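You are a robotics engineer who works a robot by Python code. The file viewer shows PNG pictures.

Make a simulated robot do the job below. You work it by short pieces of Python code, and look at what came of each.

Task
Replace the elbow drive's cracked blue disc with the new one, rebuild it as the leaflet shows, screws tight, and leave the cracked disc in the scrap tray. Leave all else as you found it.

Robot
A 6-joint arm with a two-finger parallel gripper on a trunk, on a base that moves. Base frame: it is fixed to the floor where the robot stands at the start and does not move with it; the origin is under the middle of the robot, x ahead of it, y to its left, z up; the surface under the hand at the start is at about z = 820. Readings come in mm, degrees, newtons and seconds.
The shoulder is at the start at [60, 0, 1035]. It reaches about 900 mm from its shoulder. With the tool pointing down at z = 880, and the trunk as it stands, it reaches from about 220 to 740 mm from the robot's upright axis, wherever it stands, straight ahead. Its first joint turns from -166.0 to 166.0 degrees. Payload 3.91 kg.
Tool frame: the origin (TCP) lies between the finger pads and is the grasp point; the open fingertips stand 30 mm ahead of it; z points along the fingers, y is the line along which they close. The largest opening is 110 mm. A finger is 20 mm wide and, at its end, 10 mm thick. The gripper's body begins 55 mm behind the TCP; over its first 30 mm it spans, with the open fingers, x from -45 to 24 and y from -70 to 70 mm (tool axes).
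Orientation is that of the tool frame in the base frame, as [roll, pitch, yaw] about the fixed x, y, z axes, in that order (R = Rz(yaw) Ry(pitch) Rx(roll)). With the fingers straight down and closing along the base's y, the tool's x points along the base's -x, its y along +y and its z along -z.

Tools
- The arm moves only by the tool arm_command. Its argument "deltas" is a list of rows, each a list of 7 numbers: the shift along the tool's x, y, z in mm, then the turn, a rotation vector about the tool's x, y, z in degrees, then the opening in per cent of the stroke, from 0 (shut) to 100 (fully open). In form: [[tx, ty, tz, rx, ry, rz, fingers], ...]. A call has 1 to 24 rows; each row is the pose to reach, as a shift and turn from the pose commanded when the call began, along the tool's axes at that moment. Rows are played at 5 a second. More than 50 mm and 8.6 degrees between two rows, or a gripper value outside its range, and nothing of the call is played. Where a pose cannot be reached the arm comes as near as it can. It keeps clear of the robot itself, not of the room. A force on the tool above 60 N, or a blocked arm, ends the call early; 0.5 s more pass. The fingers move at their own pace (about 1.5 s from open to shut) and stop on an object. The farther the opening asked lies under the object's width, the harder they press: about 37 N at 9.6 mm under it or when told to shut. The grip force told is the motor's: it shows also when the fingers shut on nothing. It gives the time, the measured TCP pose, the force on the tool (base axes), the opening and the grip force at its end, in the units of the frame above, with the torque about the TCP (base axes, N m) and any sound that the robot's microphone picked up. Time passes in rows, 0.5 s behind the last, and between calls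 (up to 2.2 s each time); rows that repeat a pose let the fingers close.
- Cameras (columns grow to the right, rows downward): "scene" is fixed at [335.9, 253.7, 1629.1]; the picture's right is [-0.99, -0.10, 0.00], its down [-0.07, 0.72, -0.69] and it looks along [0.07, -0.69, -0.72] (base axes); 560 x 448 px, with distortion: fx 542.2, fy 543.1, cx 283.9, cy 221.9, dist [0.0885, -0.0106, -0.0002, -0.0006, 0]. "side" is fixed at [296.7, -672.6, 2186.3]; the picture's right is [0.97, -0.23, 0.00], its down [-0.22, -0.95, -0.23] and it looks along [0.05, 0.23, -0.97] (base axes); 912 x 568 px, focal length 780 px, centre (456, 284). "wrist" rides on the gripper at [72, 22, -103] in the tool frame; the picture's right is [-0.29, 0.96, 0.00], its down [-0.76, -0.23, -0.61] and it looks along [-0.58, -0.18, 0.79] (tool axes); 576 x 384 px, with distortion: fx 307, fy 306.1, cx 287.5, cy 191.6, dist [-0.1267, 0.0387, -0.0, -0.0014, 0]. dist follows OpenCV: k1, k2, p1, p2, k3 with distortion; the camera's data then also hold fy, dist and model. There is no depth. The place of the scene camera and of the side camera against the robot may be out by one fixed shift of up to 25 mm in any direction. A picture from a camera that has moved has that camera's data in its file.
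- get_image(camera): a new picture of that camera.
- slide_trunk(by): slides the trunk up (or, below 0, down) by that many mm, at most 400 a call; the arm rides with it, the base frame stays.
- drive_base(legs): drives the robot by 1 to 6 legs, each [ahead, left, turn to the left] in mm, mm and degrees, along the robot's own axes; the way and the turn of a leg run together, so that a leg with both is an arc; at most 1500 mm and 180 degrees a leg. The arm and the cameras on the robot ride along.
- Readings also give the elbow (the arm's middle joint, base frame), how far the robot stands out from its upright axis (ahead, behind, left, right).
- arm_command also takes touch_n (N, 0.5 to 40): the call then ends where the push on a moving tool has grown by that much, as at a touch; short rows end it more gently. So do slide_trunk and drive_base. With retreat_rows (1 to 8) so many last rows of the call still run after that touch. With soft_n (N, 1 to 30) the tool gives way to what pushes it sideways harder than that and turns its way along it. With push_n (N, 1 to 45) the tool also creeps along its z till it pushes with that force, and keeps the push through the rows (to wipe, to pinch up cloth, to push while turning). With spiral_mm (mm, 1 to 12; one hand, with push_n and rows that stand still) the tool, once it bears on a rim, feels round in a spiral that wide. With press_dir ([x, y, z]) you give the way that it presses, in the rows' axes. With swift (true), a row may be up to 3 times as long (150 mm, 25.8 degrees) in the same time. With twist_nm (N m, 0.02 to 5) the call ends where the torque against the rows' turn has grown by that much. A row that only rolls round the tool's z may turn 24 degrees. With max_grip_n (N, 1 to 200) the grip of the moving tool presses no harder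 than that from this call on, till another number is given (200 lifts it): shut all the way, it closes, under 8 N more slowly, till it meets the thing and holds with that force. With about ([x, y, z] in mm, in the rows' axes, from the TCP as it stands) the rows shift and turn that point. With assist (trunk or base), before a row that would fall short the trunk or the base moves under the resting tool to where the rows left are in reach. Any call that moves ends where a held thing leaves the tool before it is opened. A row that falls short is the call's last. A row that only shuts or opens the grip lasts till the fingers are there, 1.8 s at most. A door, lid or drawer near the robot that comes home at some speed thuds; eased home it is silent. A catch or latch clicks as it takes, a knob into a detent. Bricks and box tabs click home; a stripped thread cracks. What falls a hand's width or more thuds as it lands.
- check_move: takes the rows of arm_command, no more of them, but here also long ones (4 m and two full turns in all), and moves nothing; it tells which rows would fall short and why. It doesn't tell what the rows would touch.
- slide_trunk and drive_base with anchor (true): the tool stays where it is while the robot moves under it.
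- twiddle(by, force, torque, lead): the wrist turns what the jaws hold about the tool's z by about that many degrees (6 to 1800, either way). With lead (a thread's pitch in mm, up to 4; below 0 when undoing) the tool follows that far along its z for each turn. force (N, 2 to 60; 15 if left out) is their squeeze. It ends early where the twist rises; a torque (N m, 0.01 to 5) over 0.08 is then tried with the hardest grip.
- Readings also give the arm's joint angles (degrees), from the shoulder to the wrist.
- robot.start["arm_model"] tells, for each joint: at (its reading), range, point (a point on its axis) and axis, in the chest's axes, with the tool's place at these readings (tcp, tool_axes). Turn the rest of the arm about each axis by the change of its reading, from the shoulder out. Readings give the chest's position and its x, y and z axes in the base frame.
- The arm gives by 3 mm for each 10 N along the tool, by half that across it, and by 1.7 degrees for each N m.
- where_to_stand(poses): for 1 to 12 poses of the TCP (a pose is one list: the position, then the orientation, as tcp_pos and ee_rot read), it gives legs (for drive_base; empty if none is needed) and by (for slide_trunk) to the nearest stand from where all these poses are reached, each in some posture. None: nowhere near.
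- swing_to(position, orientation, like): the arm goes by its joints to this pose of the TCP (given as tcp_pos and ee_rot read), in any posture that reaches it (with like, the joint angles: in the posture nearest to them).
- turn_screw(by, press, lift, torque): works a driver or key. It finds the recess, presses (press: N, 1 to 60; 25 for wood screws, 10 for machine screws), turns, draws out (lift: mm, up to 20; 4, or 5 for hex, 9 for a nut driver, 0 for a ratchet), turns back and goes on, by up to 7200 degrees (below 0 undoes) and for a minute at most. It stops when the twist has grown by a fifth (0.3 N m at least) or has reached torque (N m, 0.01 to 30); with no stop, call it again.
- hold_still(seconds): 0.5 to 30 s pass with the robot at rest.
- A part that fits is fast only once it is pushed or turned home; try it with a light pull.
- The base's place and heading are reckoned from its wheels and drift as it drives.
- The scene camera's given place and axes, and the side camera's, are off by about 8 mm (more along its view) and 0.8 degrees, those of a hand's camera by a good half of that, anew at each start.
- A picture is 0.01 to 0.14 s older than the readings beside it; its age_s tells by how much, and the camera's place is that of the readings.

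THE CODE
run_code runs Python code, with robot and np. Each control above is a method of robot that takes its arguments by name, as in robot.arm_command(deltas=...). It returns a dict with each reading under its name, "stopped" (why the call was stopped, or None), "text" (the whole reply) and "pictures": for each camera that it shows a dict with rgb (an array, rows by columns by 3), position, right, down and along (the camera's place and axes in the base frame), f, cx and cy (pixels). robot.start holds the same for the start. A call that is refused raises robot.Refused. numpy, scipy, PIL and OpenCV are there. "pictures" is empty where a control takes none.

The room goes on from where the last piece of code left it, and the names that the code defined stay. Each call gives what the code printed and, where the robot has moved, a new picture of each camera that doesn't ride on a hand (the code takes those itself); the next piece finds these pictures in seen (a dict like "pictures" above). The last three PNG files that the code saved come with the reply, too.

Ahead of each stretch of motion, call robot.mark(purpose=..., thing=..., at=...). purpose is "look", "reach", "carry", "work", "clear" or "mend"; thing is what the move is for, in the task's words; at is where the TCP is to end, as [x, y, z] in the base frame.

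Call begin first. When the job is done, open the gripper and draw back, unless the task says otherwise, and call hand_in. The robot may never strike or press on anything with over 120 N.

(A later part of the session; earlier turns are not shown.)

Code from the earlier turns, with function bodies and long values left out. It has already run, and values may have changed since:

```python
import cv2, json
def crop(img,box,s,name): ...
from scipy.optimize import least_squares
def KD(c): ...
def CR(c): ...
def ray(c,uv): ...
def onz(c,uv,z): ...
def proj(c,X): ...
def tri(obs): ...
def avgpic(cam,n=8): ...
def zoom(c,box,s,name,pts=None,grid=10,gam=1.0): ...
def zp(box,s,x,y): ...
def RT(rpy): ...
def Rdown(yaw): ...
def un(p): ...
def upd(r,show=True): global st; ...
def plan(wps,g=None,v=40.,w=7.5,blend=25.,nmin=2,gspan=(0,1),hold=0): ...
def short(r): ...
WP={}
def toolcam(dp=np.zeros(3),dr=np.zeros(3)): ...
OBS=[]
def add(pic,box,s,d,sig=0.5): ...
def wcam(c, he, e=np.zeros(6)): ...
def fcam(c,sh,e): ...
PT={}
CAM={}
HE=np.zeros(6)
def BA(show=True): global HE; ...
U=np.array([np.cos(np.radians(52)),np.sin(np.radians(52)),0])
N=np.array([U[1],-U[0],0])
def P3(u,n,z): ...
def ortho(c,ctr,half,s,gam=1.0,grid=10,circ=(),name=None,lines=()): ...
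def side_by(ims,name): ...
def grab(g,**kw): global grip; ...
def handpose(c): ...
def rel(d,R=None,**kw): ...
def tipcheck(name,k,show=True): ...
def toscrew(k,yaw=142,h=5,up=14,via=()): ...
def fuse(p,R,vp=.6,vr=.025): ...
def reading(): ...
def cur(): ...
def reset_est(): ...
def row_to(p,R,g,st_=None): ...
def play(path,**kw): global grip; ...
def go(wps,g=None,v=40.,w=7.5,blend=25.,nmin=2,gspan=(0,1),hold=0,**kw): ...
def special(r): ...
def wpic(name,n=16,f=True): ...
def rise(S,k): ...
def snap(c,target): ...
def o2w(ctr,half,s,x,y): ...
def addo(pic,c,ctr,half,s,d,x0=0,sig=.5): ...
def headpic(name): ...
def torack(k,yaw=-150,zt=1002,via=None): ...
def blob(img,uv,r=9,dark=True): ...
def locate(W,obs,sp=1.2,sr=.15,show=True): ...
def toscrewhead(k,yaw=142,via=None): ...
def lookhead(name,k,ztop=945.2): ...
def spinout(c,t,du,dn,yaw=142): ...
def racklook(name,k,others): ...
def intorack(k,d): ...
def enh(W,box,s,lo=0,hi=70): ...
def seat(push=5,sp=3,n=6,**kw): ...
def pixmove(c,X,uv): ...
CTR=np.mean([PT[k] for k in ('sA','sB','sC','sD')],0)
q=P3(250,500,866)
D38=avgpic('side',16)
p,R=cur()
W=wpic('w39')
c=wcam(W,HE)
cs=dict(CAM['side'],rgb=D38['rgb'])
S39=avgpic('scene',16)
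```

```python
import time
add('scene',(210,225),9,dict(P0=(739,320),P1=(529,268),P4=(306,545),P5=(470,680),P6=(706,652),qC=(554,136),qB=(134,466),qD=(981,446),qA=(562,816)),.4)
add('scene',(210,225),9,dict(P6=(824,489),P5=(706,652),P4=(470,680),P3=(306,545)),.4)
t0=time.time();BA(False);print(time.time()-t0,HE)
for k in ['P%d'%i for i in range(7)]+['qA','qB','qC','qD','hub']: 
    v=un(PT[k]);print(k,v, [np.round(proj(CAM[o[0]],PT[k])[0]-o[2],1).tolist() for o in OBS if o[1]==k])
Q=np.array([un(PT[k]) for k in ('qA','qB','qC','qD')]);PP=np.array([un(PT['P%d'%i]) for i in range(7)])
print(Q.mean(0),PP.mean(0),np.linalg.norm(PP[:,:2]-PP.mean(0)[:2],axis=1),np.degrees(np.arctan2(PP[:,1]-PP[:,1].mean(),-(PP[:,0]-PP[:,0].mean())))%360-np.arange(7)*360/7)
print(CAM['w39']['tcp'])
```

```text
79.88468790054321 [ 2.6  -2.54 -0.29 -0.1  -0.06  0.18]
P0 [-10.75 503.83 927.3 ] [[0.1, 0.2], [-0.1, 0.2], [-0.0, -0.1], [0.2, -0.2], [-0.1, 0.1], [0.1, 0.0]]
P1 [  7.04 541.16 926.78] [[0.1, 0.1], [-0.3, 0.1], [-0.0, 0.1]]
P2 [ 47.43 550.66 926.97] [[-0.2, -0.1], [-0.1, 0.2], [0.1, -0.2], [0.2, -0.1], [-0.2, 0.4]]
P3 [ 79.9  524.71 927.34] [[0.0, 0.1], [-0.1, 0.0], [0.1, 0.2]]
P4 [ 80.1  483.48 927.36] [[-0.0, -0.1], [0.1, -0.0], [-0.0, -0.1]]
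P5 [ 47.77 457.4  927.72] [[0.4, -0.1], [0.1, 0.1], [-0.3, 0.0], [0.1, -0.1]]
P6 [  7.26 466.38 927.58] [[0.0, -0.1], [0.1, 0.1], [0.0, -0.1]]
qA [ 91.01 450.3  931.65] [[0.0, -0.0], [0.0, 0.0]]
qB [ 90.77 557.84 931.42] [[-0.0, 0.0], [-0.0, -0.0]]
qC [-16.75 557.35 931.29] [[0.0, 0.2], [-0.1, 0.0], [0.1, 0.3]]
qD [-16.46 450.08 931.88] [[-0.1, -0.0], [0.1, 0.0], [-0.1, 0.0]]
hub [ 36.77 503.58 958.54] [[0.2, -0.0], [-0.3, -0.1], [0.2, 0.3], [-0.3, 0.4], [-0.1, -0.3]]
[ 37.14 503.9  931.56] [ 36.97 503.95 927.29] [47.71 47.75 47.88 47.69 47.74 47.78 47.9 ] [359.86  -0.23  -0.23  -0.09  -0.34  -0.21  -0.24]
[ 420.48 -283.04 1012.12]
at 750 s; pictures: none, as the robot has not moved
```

```python
DC=P3(37.05,503.92,0);A0=231.8
def dpol(r,phi,z): a=np.radians(A0+phi);return DC+np.array([r*np.cos(a),r*np.sin(a),z])
for i in range(7): PT['P%d'%i]=dpol(47.8,i*360/7,927.3)
for k,ph in (('qC',45),('qB',135),('qA',225),('qD',315)): PT[k]=dpol(53.8*2**.5,ph,931.55)
from scipy.ndimage import map_coordinates,gaussian_filter1d
def samp(img,uv): return np.stack([map_coordinates(img[...,k].astype(float),[uv[:,1],uv[:,0]],order=3 if False else 1,mode='nearest') for k in range(3)],-1)
def edges(c,pts,nrm,span=1.5,minc=4):
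    t=np.arange(-span,span+1e-6,.05);out=[];idx=[]
    for i,(p,n) in enumerate(zip(pts,nrm)):
        uv=proj(c,p+t[:,None]*n)
        if uv[:,1].min()<1 or uv[:,0].min()<1 or uv[:,0].max()>c['rgb'].shape[1]-2: continue
        v=gaussian_filter1d(samp(c['rgb'],uv),6,axis=0,order=1,mode='nearest');g=np.linalg.norm(v,axis=1)*20;j=g.argmax()
        if 3<j<len(t)-4 and g[j]>minc: out.append(uv[j]);idx.append(i)
    return np.array(out),np.array(idx)
def onzs(c,uv,z):
    K,D=KD(c);p=cv2.undistortPointsIter(np.array(uv,float).reshape(-1,1,2),K,D,None,None,(3,50,1e-9))[:,0]
    d=np.c_[p,np.ones(len(p))]@CR(c);o=c['position'];return o+d*((z-o[2])/d[:,2])[:,None]
def fitcirc(c,ctr,r,free='xyr',arc=(0,360),span=1.5,it=3):
    x=np.array([ctr[0],ctr[1],ctr[2],r],float);I=['xyzr'.index(f) for f in free]
    a=np.radians(A0+np.linspace(arc[0],arc[1],72,endpoint=False));nr=np.c_[np.cos(a),np.sin(a),0*a]
    for _ in range(it):
        uv,_i=edges(c,x[:3]+x[3]*nr,nr,span)
        def f(y):
            w=x.copy();w[I]=y;X=onzs(c,uv,w[2]);return np.linalg.norm(X[:,:2]-w[:2],axis=1)-w[3]
        s=least_squares(f,x[I],loss='cauchy',f_scale=.15);x[I]=s.x
    return x,float(np.median(np.abs(s.fun))),len(uv)
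c=CAM['w39']
for nm,r,z in (('flange',33.5,929),('bearing',18.5,938.5),('hubtop',12,958.5)):
    x,e,n=fitcirc(c,DC+[0,0,z],r,'zr',span=1.8);print(nm,x[2:],e,n)
    x,e,n=fitcirc(c,x[:3],x[3],'xyr',span=1);print('   ',un(x[:3]-DC),x[3],e,n)
for i in range(7):
    x,e,n=fitcirc(c,PT['P%d'%i]-[0,0,2],6.4,'zr',span=1.2,arc=(0,180));print(i,x[2:],e,n)
```

```text
flange [929.99  33.32] 0.11150602555220956 72
    [ -0.04  -0.03 929.99] 33.32184513428508 0.09871565428682416 72
bearing [936.97  17.93] 0.23997394259835758 63
    [  0.26   0.1  936.97] 17.985354644309496 0.18789649927056118 61
hubtop [960.32  10.92] 0.4644334659149463 72
    [ -0.2    0.03 960.32] 10.951527729450984 0.1544584291462101 72
0 [924.25   7.52] 0.06593384351560738 72
1 [925.47   6.38] 0.15007719095110605 72
2 [924.27   7.31] 0.09756629344110479 72
3 [924.17   7.26] 0.10055653881176019 72
4 [927.02   6.5 ] 0.10897651733496438 72
5 [923.21   7.05] 0.14769255504562473 72
6 [926.27   6.62] 0.051581757263704286 72
at 750 s; pictures: none, as the robot has not moved
```

```python
R142=Rdown(142)
r=go([(DC+[0,0,985],R142),(DC+[0,0,974.5],None)],g=33,v=12,blend=1)
grab(0)
W=wpic('w40');HUB0=cur()
robot.mark(purpose='carry',thing='red output hub to the bench',at=[float(x) for x in P3(-130,410,890)])
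r=rel([0,0,32],v=4,touch_n=15)
W=wpic('w41');c=wcam(W,HE)
side_by([zoom(WP[k],(190,20,410,240),4,'a.png',grid=20,gam=.8) for k in ('w40','w41')],'a.png')
S41=avgpic('scene');zoom(S41,(210,225,335,345),8,'b.png',gam=.7)
```

```text
t 751.5 tcp [420.0, -281.2, 975.4] [-180.0, -0.1, 142.1] F [-0.1, 0.6, 0.0] M [0.02, -0.02, 0.04] gap 36.4 0.0 J [-1.0, 23.0, 0.0, 98.7, -0.1, 58.4, 2.0] stopped: None
   > joints allow a turn about the tool's z of: [170.0, -170.0]
   reading-aim [ 0.1  -0.15  0.9 ] [0.06 0.08 0.1 ]
t 752.3 tcp [419.8, -281.2, 975.1] [-179.9, -0.2, 141.6] F [0.3, 0.2, 0.0] M [-0.01, -0.02, 0.0] gap 22.8 37.1 J [-1.0, 23.0, 0.0, 98.7, -0.1, 58.4, 2.5] stopped: None
   > mean force: [-0.06, 0.16, -0.35]
   > joints allow a turn about the tool's z of: [170.0, -170.0]
t 754.7 tcp [419.9, -281.9, 1005.1] [180.0, -0.2, 141.6] F [1.0, 0.6, -2.1] M [-0.04, 0.01, -0.02] gap 22.8 37.2 J [-1.0, 20.1, 0.0, 96.2, -0.1, 63.8, 2.5] stopped: None
   > joints allow a turn about the tool's z of: [170.0, -170.0]
   reading-aim [ 0.1  -0.68 -1.48] [ 0.11  0.14 -0.34]
at 755 s; pictures: scene, side, a.png, b.png
```

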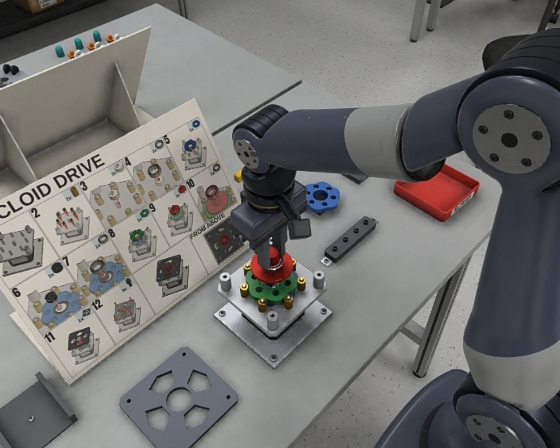

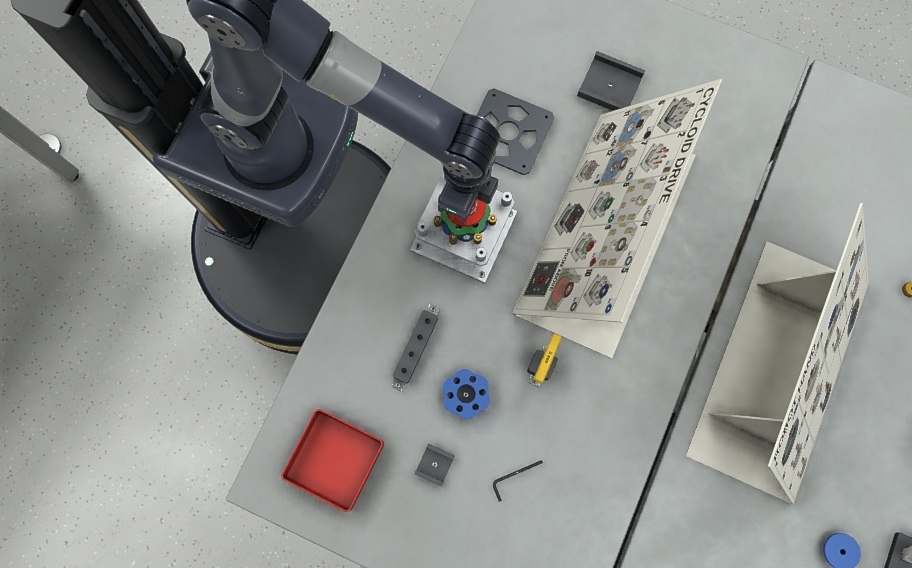

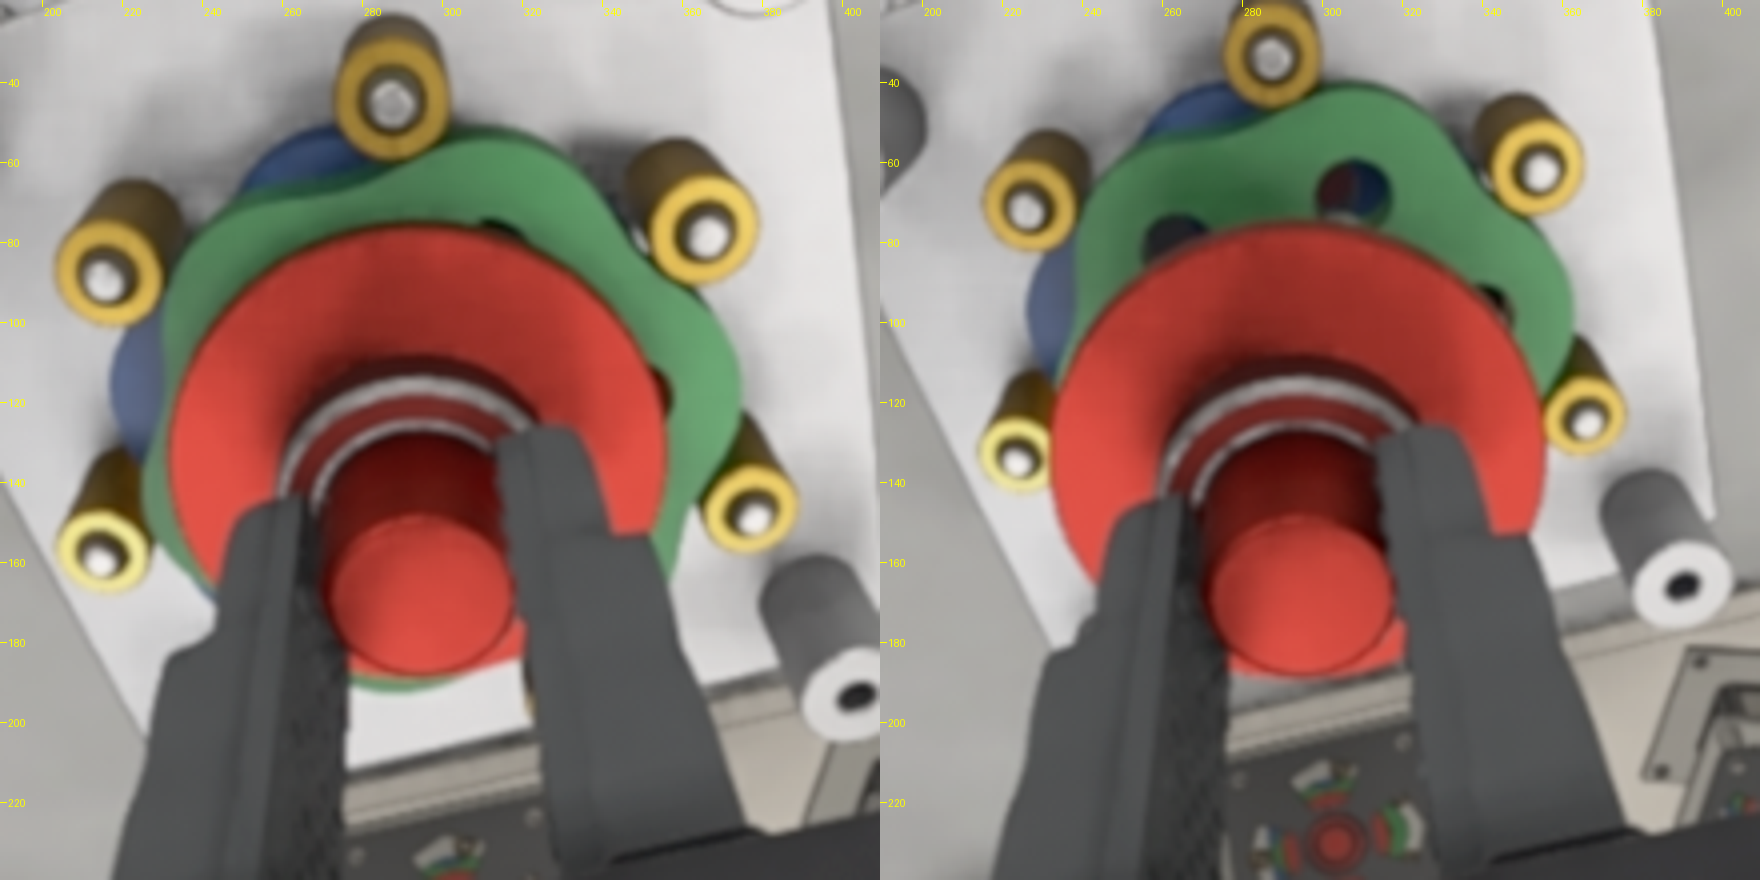

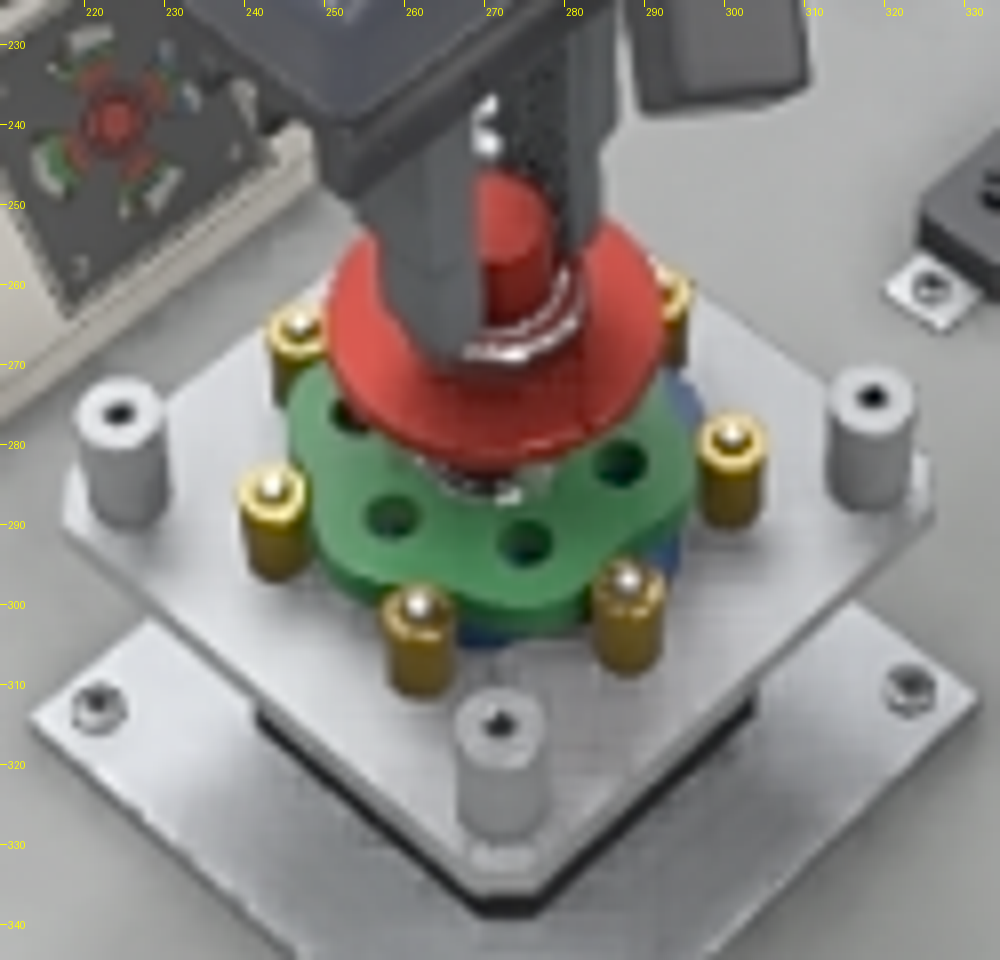

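```python
S41=avgpic('scene',24);D41=avgpic('side',16)
pp=[dpol(27.3,60*i,z) for i in range(6) for z in (958,938)]
side_by([zoom(S41,(240,245,305,310),12,'b.png',gam=.6),zoom(S41,(240,245,305,310),12,'b.png',gam=.6,pts=proj(CAM['scene'],pp))],'b.png')
zoom(D41,(430,185,500,255),12,'a.png',gam=.6)
```

```text
at 755 s; pictures: b.png, a.png
```

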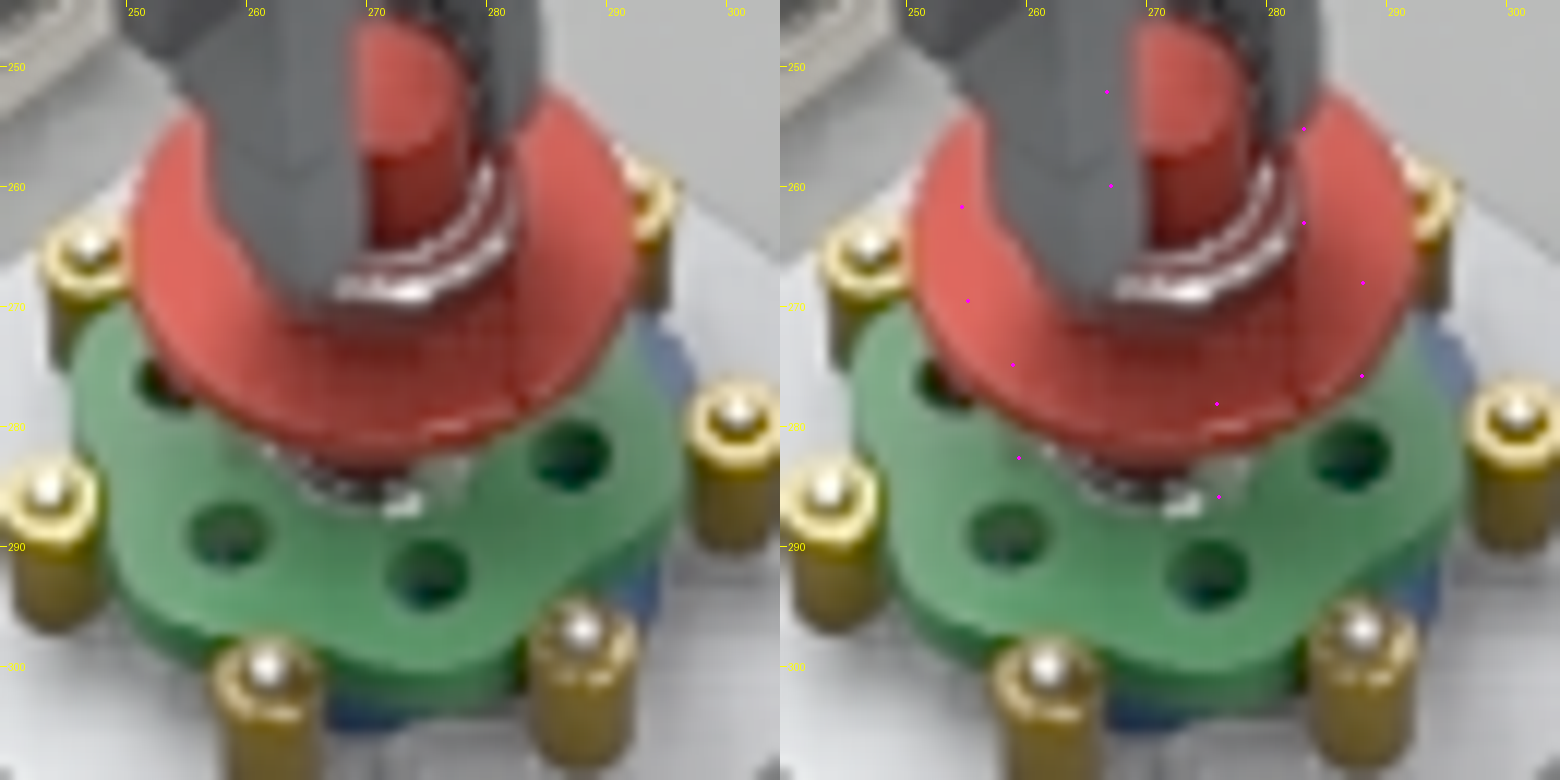

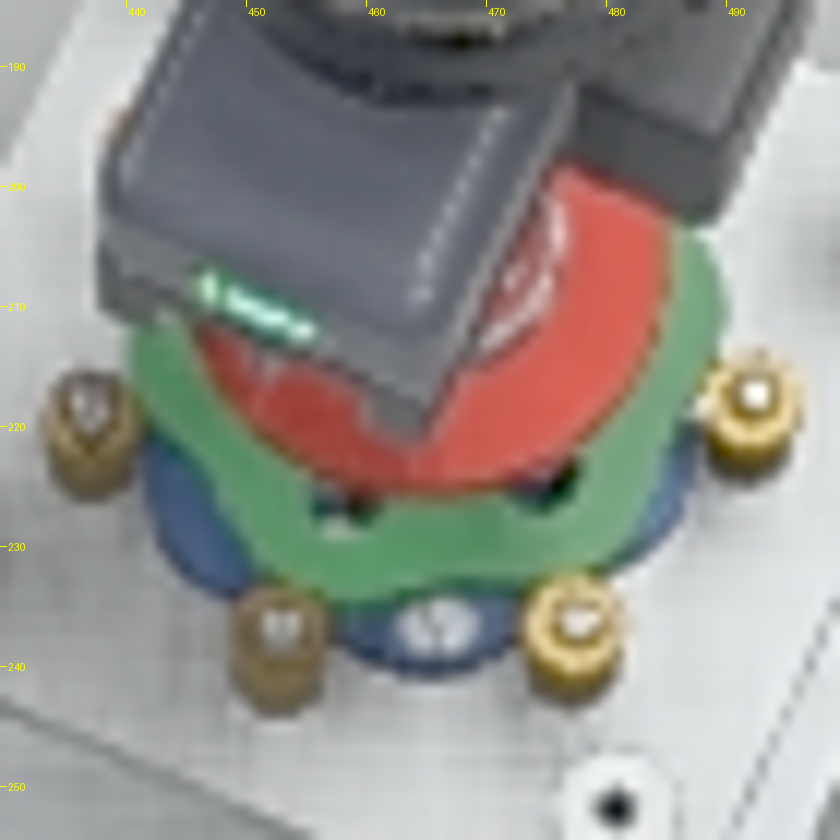

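```python
p,R=cur();q=P3(-130,410,901)
go([(np.r_[p[:2],1024],None),(P3(-100,425,1024),None),(q+[0,0,60],None),(q,None)],v=32,blend=15)
r=go([(np.r_[q[:2],880],None)],v=3,touch_n=3)
W=wpic('w42');zoom(W,(100,0,476,280),3,'a.png',grid=20,gam=.7)
D42=avgpic('side',16);S42=avgpic('scene',16)
side_by([ortho(dict(CAM[k],rgb=I['rgb']),DC+[0,0,924],60,7,gam=.8) for k,I in (('side',D42),('scene',S42))],'b.png')
```

```text
t 757.5 tcp [243.1, -354.9, 899.8] [-179.9, -0.1, 141.7] F [0.6, 0.5, -1.9] M [0.01, 0.01, 0.04] gap 22.8 36.8 J [28.9, 25.2, 0.0, 113.2, -0.2, 41.6, -27.3] stopped: None
   > joints allow a turn about the tool's z of: [200.0, -140.0]
   reading-aim [ 0.05 -0.04 -1.2 ] [-0.04  0.1  -0.13]
t 759.6 tcp [242.5, -354.7, 886.1] [-179.9, -0.1, 141.6] F [0.4, -0.9, -1.7] M [0.04, 0.01, 0.03] gap 22.8 37.3 J [28.8, 27.4, 0.0, 113.7, -0.2, 38.9, -27.2] stopped: stopped in row 8: the force on the tool changed by as much as was asked; the commanded pose now lies on the row's line, as far along as the tool got
   > joints allow a turn about the tool's z of: [200.0, -140.0]
   > stopped in row 8: the force on the tool changed by as much as was asked; the commanded pose now lies on the row's line, as far along as the tool got
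at 760 s; pictures: scene, side, a.png, b.png
```

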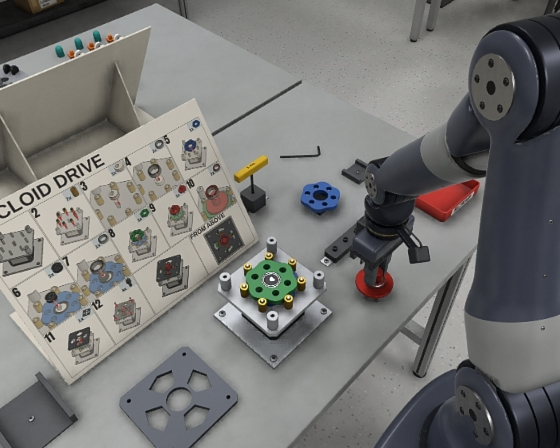

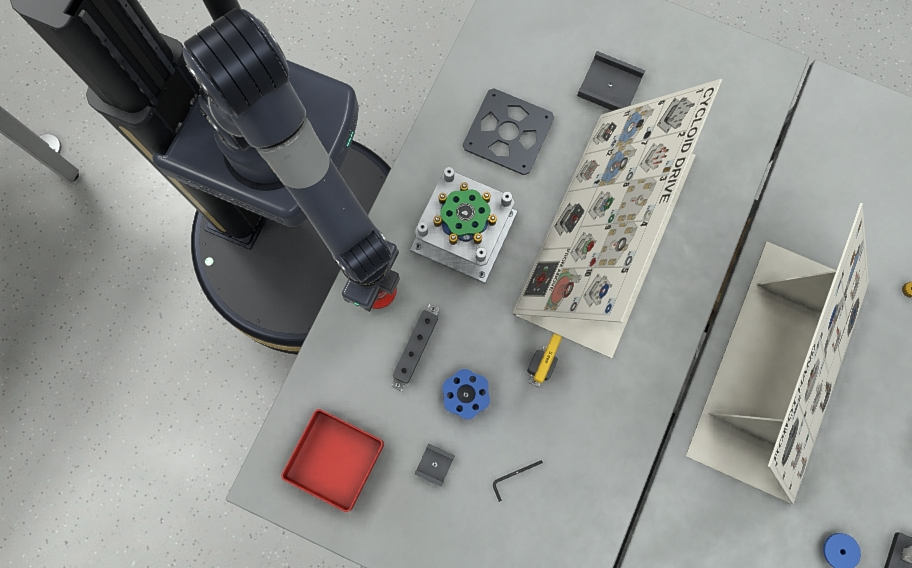

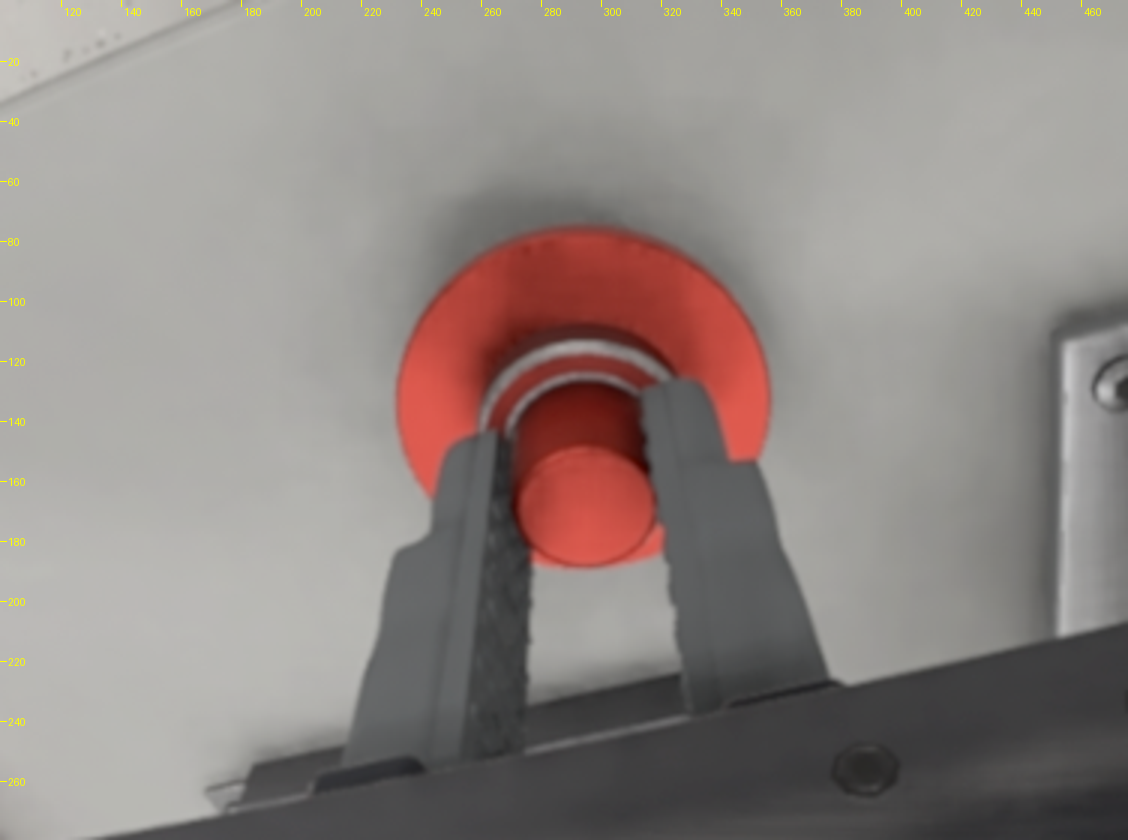

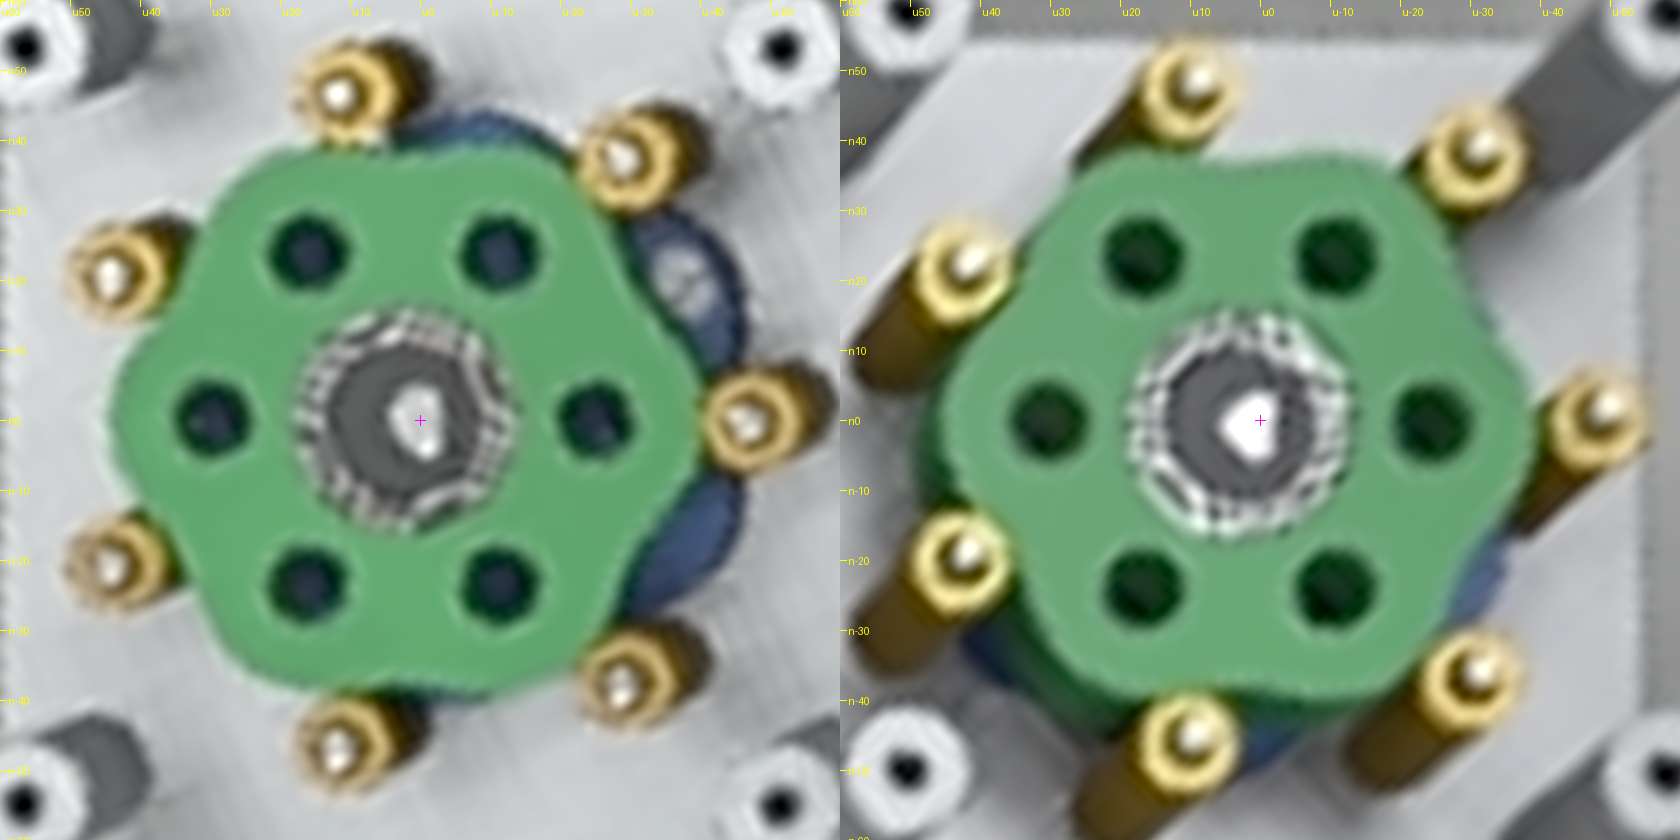

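```python
HUB1=cur()
def outline(Rp=47.8,e=2.4,rr=7.8,n=360):
    """cycloid disc, a valley at angle 0; returns points, outward normals"""
    t=np.linspace(0,2*np.pi,n,endpoint=False)
    x=Rp*np.cos(t)-e*np.cos(7*t);y=Rp*np.sin(t)-e*np.sin(7*t)
    dx=-Rp*np.sin(t)+7*e*np.sin(7*t);dy=Rp*np.cos(t)-7*e*np.cos(7*t);L=np.hypot(dx,dy)
    nr=np.c_[dy/L,-dx/L];return np.c_[x,y]-rr*nr,nr
def rot2(a): a=np.radians(a);return np.array([[np.cos(a),-np.sin(a)],[np.sin(a),np.cos(a)]])
from scipy.spatial import cKDTree
def discpts(x,n=360):
    P,nr=outline(47.8,x[4],x[5],n);M=rot2(x[3]);return np.c_[P@M.T+x[:2],np.full(n,x[2])],np.c_[nr@M.T,np.zeros(n)]
def fitdisc(c,x,free=(0,1,3,5),span=1.5,mask=None):
    x=np.array(x,float);I=list(free)
    for _ in range(3):
        P,nr=discpts(x,180)
        if mask is not None: m=mask(P,nr);P,nr=P[m],nr[m]
        uv,_i=edges(c,P,nr,span)
        def f(y):
            w=x.copy();w[I]=y;X=onzs(c,uv,w[2]);Q,m=discpts(w,1440);d,j=cKDTree(Q).query(X);return ((X-Q[j])*m[j]).sum(1)
        s=least_squares(f,x[I],loss='cauchy',f_scale=.15);x[I]=s.x
    return x,float(np.median(np.abs(s.fun))),len(uv)
g0=np.r_[dpol(2.4,180,924),A0+30,2.4,7.8]
x,e,n=fitdisc(CAM['w39'],g0,(0,1,3,4,5));print(un(x[:3]-DC),x[3]-A0,x[4:],e,n)
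cs=dict(CAM['side'],rgb=D42['rgb']);xs,e,n=fitdisc(cs,g0,(0,1,3,4,5));print(un(xs[:3]-DC),xs[3]-A0,xs[4:],e,n)
def uvn(P,ctr): P=np.atleast_2d(P)-ctr;return list(zip(P@U,P@N))
ctr=DC+[0,0,924]
ortho(CAM['w39'],ctr,60,8,gam=.8,lines=[uvn(discpts(x)[0],ctr)],circ=[(*uvn(PT['P%d'%i],ctr)[0],7.3) for i in range(7)],name='a.png')
c=CAM['w19'];ctr=np.r_[PT['disc'][:2],842]
ortho(c,ctr,50,8,gam=.8,name='b.png')
```

```text
[  2.54  -0.33 924.  ] 29.565300958019293 [2.43 7.81] 0.15630371641366259 180
[  1.86  -0.03 924.  ] 30.56510896931286 [2.47 7.7 ] 0.28121434439525494 180
at 760 s; pictures: a.png, b.png
```

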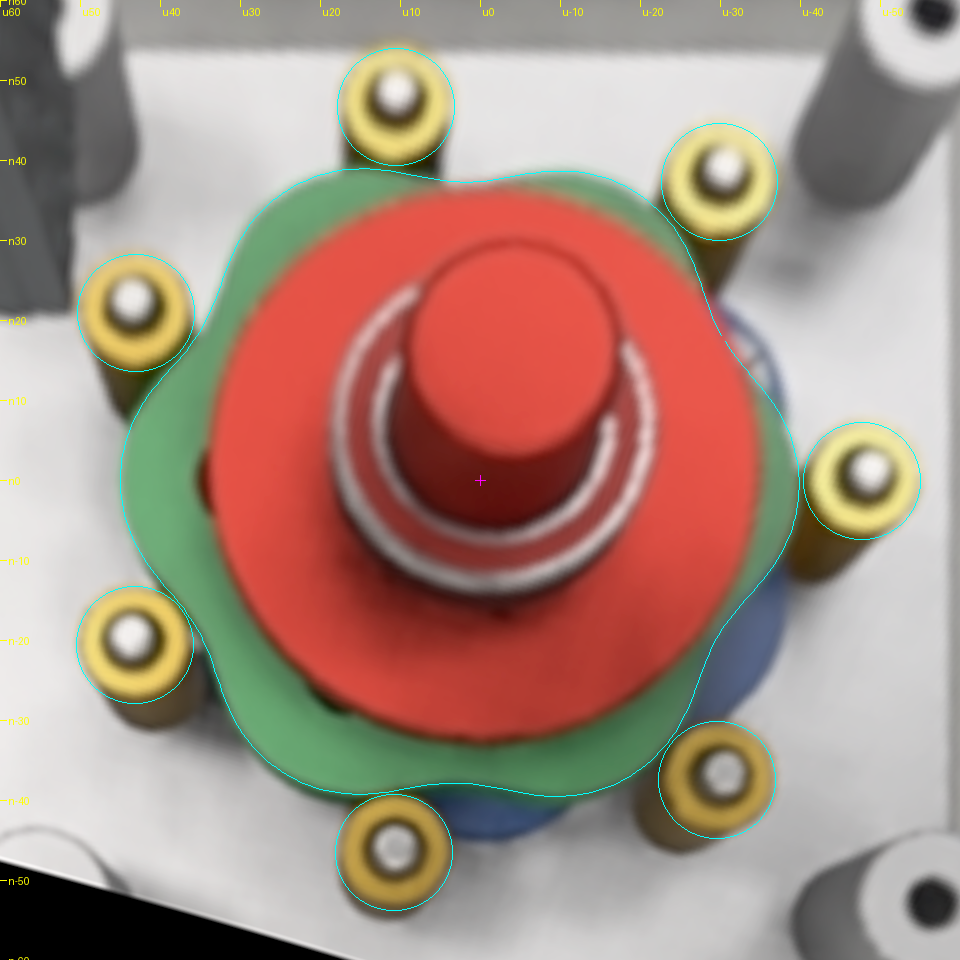

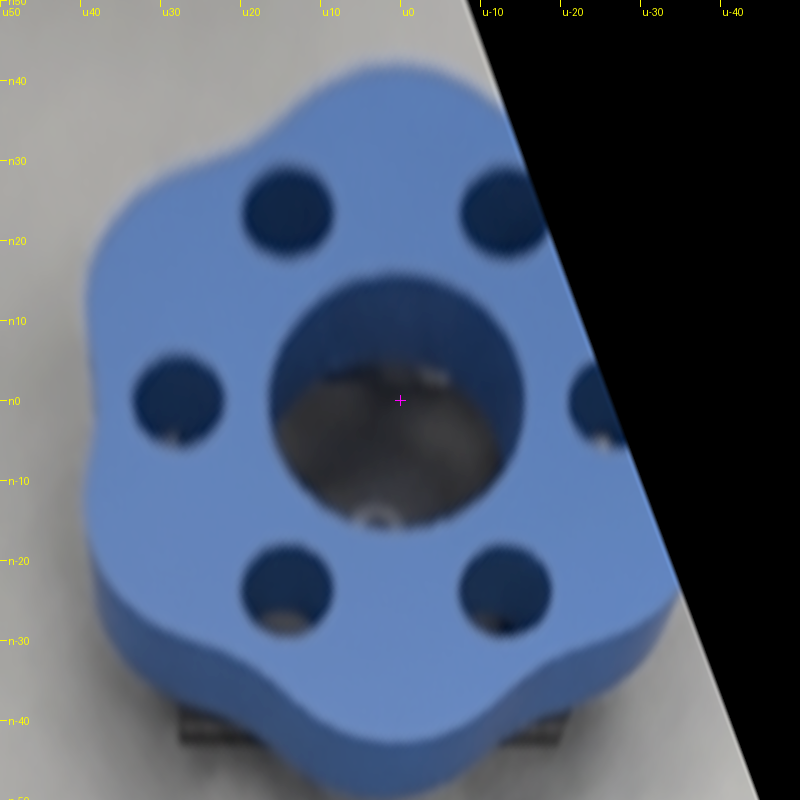

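```python
p,R=cur();robot.mark(purpose='clear',thing='red output hub',at=[float(p[0]),float(p[1]),930]);grab(36)
GY=A0+3*360/7-180-360;RG=Rdown(GY);print(GY)
GC=dpol(2.45,180,924)
ex=RG.apply([1,0,0]);ey=RG.apply([0,1,0])
GP=DC-8.5*ex+((GC-DC)@ey)*ey;print(GP,RG.inv().apply(GC-GP))
robot.mark(purpose='reach',thing='green disc',at=[float(GP[0]),float(GP[1]),948])
go([(p+[0,0,40],None),(P3(-70,440,1000),Rdown(170)),(GP+[0,0,1000],RG),(GP+[0,0,970],None)],g=85,gspan=(.2,1),v=38,blend=15,hold=1)
def pins(W,c,ids,extra=()):
    ob=[]
    for i in ids:
        k='P%d'%i;uv=proj(c,PT[k])[0]
        g=W['rgb'].astype(float).min(2)  # white pin end against brass
        for _ in range(3):
            u,v=np.round(uv).astype(int);r=7;P=g[v-r:v+r+1,u-r:u+r+1];Y,X=np.indices(P.shape)
            m=np.hypot(X-r-(uv[0]-u),Y-r-(uv[1]-v))<6.0;hi=np.percentile(P[m],92);lo=np.percentile(P[m],10)
            w=np.clip((P-(hi+lo)/2)/(hi-lo)*3+.5,0,1)*m;uv=np.array([(w*X).sum()/w.sum()+u-r,(w*Y).sum()/w.sum()+v-r])
        ob.append((k,uv))
    return locate(W,ob+list(extra))
W=wpic('w43');c=wcam(W,HE)
zoom(W,(130,0,470,260),4,'a.png',grid=20,gam=.8,pts=proj(c,[PT['P%d'%i] for i in range(7)]+[PT[k] for k in ('qA','qB','qC','qD')]))
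```

```text
t 760.6 tcp [242.6, -354.2, 885.0] [-179.9, -0.1, 141.6] F [-0.2, 0.0, -0.6] M [0.0, -0.01, 0.0] gap 40.0 0.1 J [28.8, 27.4, 0.0, 113.8, -0.3, 38.8, -27.2] stopped: None
   > mean force: [0.15, 0.03, -0.38]
   > joints allow a turn about the tool's z of: [200.0, -140.0]
-153.9142857142857
[ 427.07 -276.36    0.  ] [   6.29   -0.   -924.  ]
t 763.6 tcp [424.9, -276.2, 968.5] [-180.0, 0.0, -153.9] F [0.4, -0.3, -0.1] M [-0.04, -0.01, 0.02] gap 93.5 0.0 J [-2.0, 23.7, 0.0, 99.1, 0.0, 57.0, -61.2] stopped: None
   > joints allow a turn about the tool's z of: [230.0, -110.0]
   reading-aim [-2.17  0.16 -1.5 ] [-0.   -0.    0.01]
at 764 s; pictures: scene, side, a.png
```

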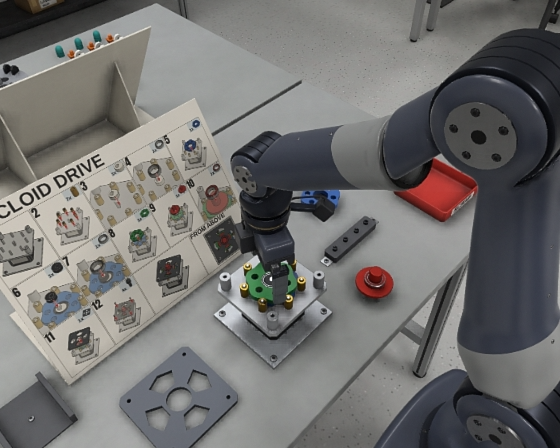

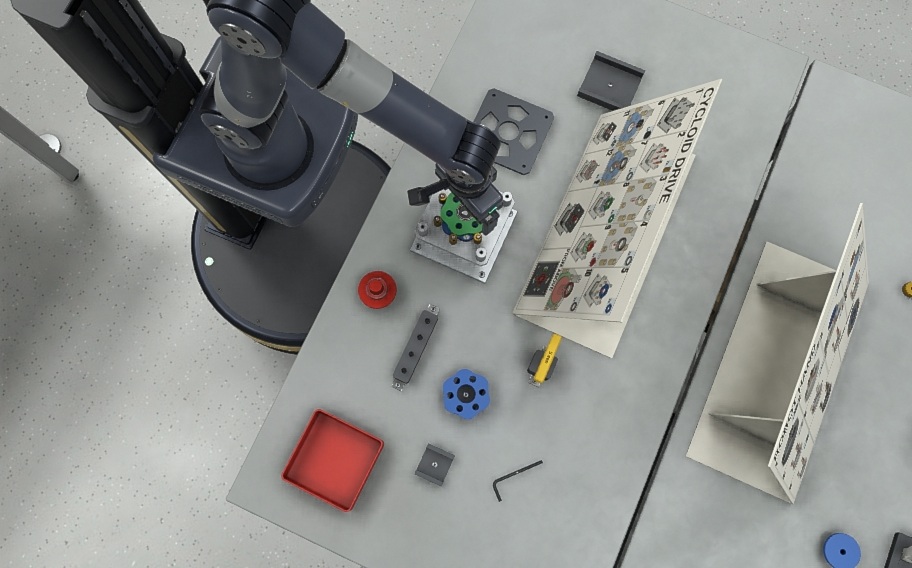

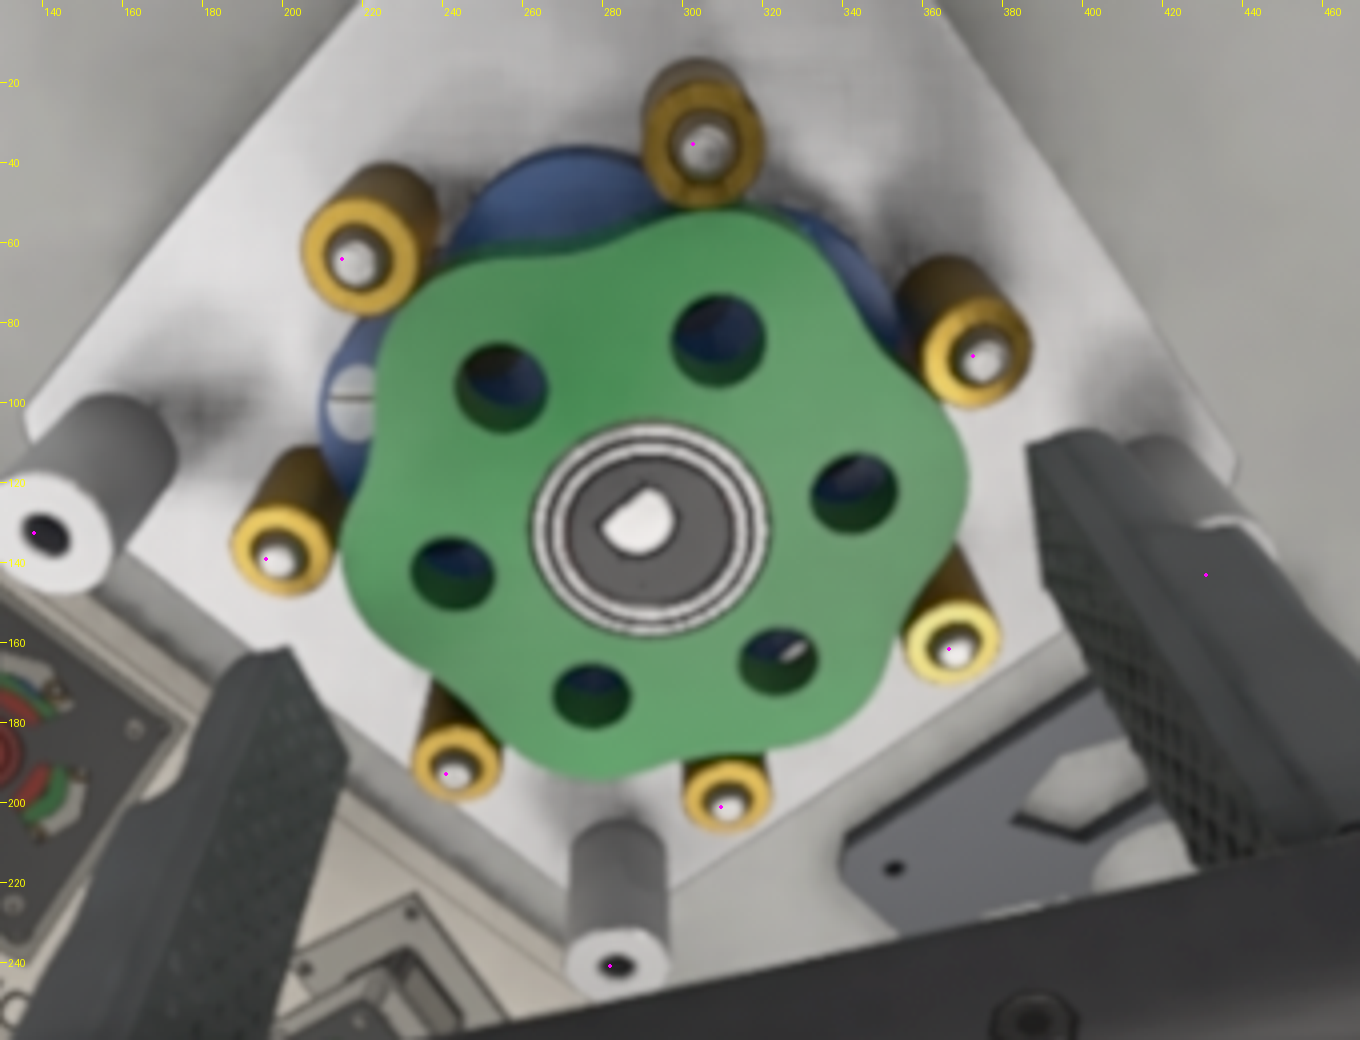

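```python
def dark(W,c,k): return (k,blob(W['rgb'],blob(W['rgb'],proj(c,PT[k])[0],8),7))
c=pins(W,c,range(7),[dark(W,c,'qC'),dark(W,c,'qB')]);c=pins(W,c,range(7),[dark(W,c,'qC'),dark(W,c,'qB')]);C43=c
print('hand',c['tcp'],c['R'].as_euler('xyz',degrees=True),'est',cur()[0],'GP-hand in tool',RG.inv().apply(GP+[0,0,970]-c['tcp']))
x,e,n=fitdisc(c,np.r_[GC,A0+30,2.45,7.8],(0,1,2,3));print(un(x[:3]-DC),x[3]-A0,x[4:],e,n);G0=x
ctr=DC+[0,0,924]
fl=lambda s:[GP+ex*a+ey*s*b for a,b in ((-10,46.7),(10,46.7),(10,56.7),(-10,56.7),(-10,46.7))]
ortho(c,ctr,60,8,gam=.8,lines=[uvn(discpts(x)[0],ctr),uvn(fl(1),ctr),uvn(fl(-1),ctr)],name='a.png')
ortho(c,ctr,20,20,gam=.8,grid=5,circ=[(2.45,0,16),(2.45,0,10),(0,0,5)],name='b.png')
```

```text
pose fix [-0.16 -1.23 -0.56 -0.22  0.14 -0.01] res [-0.12 -0.03 -0.16  0.28  0.11 -0.19  0.   -1.24  0.29 -0.48  0.15 -0.07  0.71  0.79 -0.73  0.62 -0.61 -0.11]
pose fix [ 0.07 -1.23 -1.07 -0.28  0.36 -0.04] res [-0.2   0.04 -0.3   0.63  0.01  0.17  0.23 -1.03  0.64 -0.08  0.47  0.05  0.79  0.74 -1.01  0.92 -1.06 -2.24]
hand [ 424.89 -277.68  966.74] [-179.88   -0.36 -153.93] est [ 425.82 -276.28  969.06] GP-hand in tool [-2.54  0.23 -3.26]
[  2.25   0.01 922.34] 29.481341325367055 [2.45 7.8 ] 0.10805959399357998 180
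at 764 s; pictures: a.png, b.png
```

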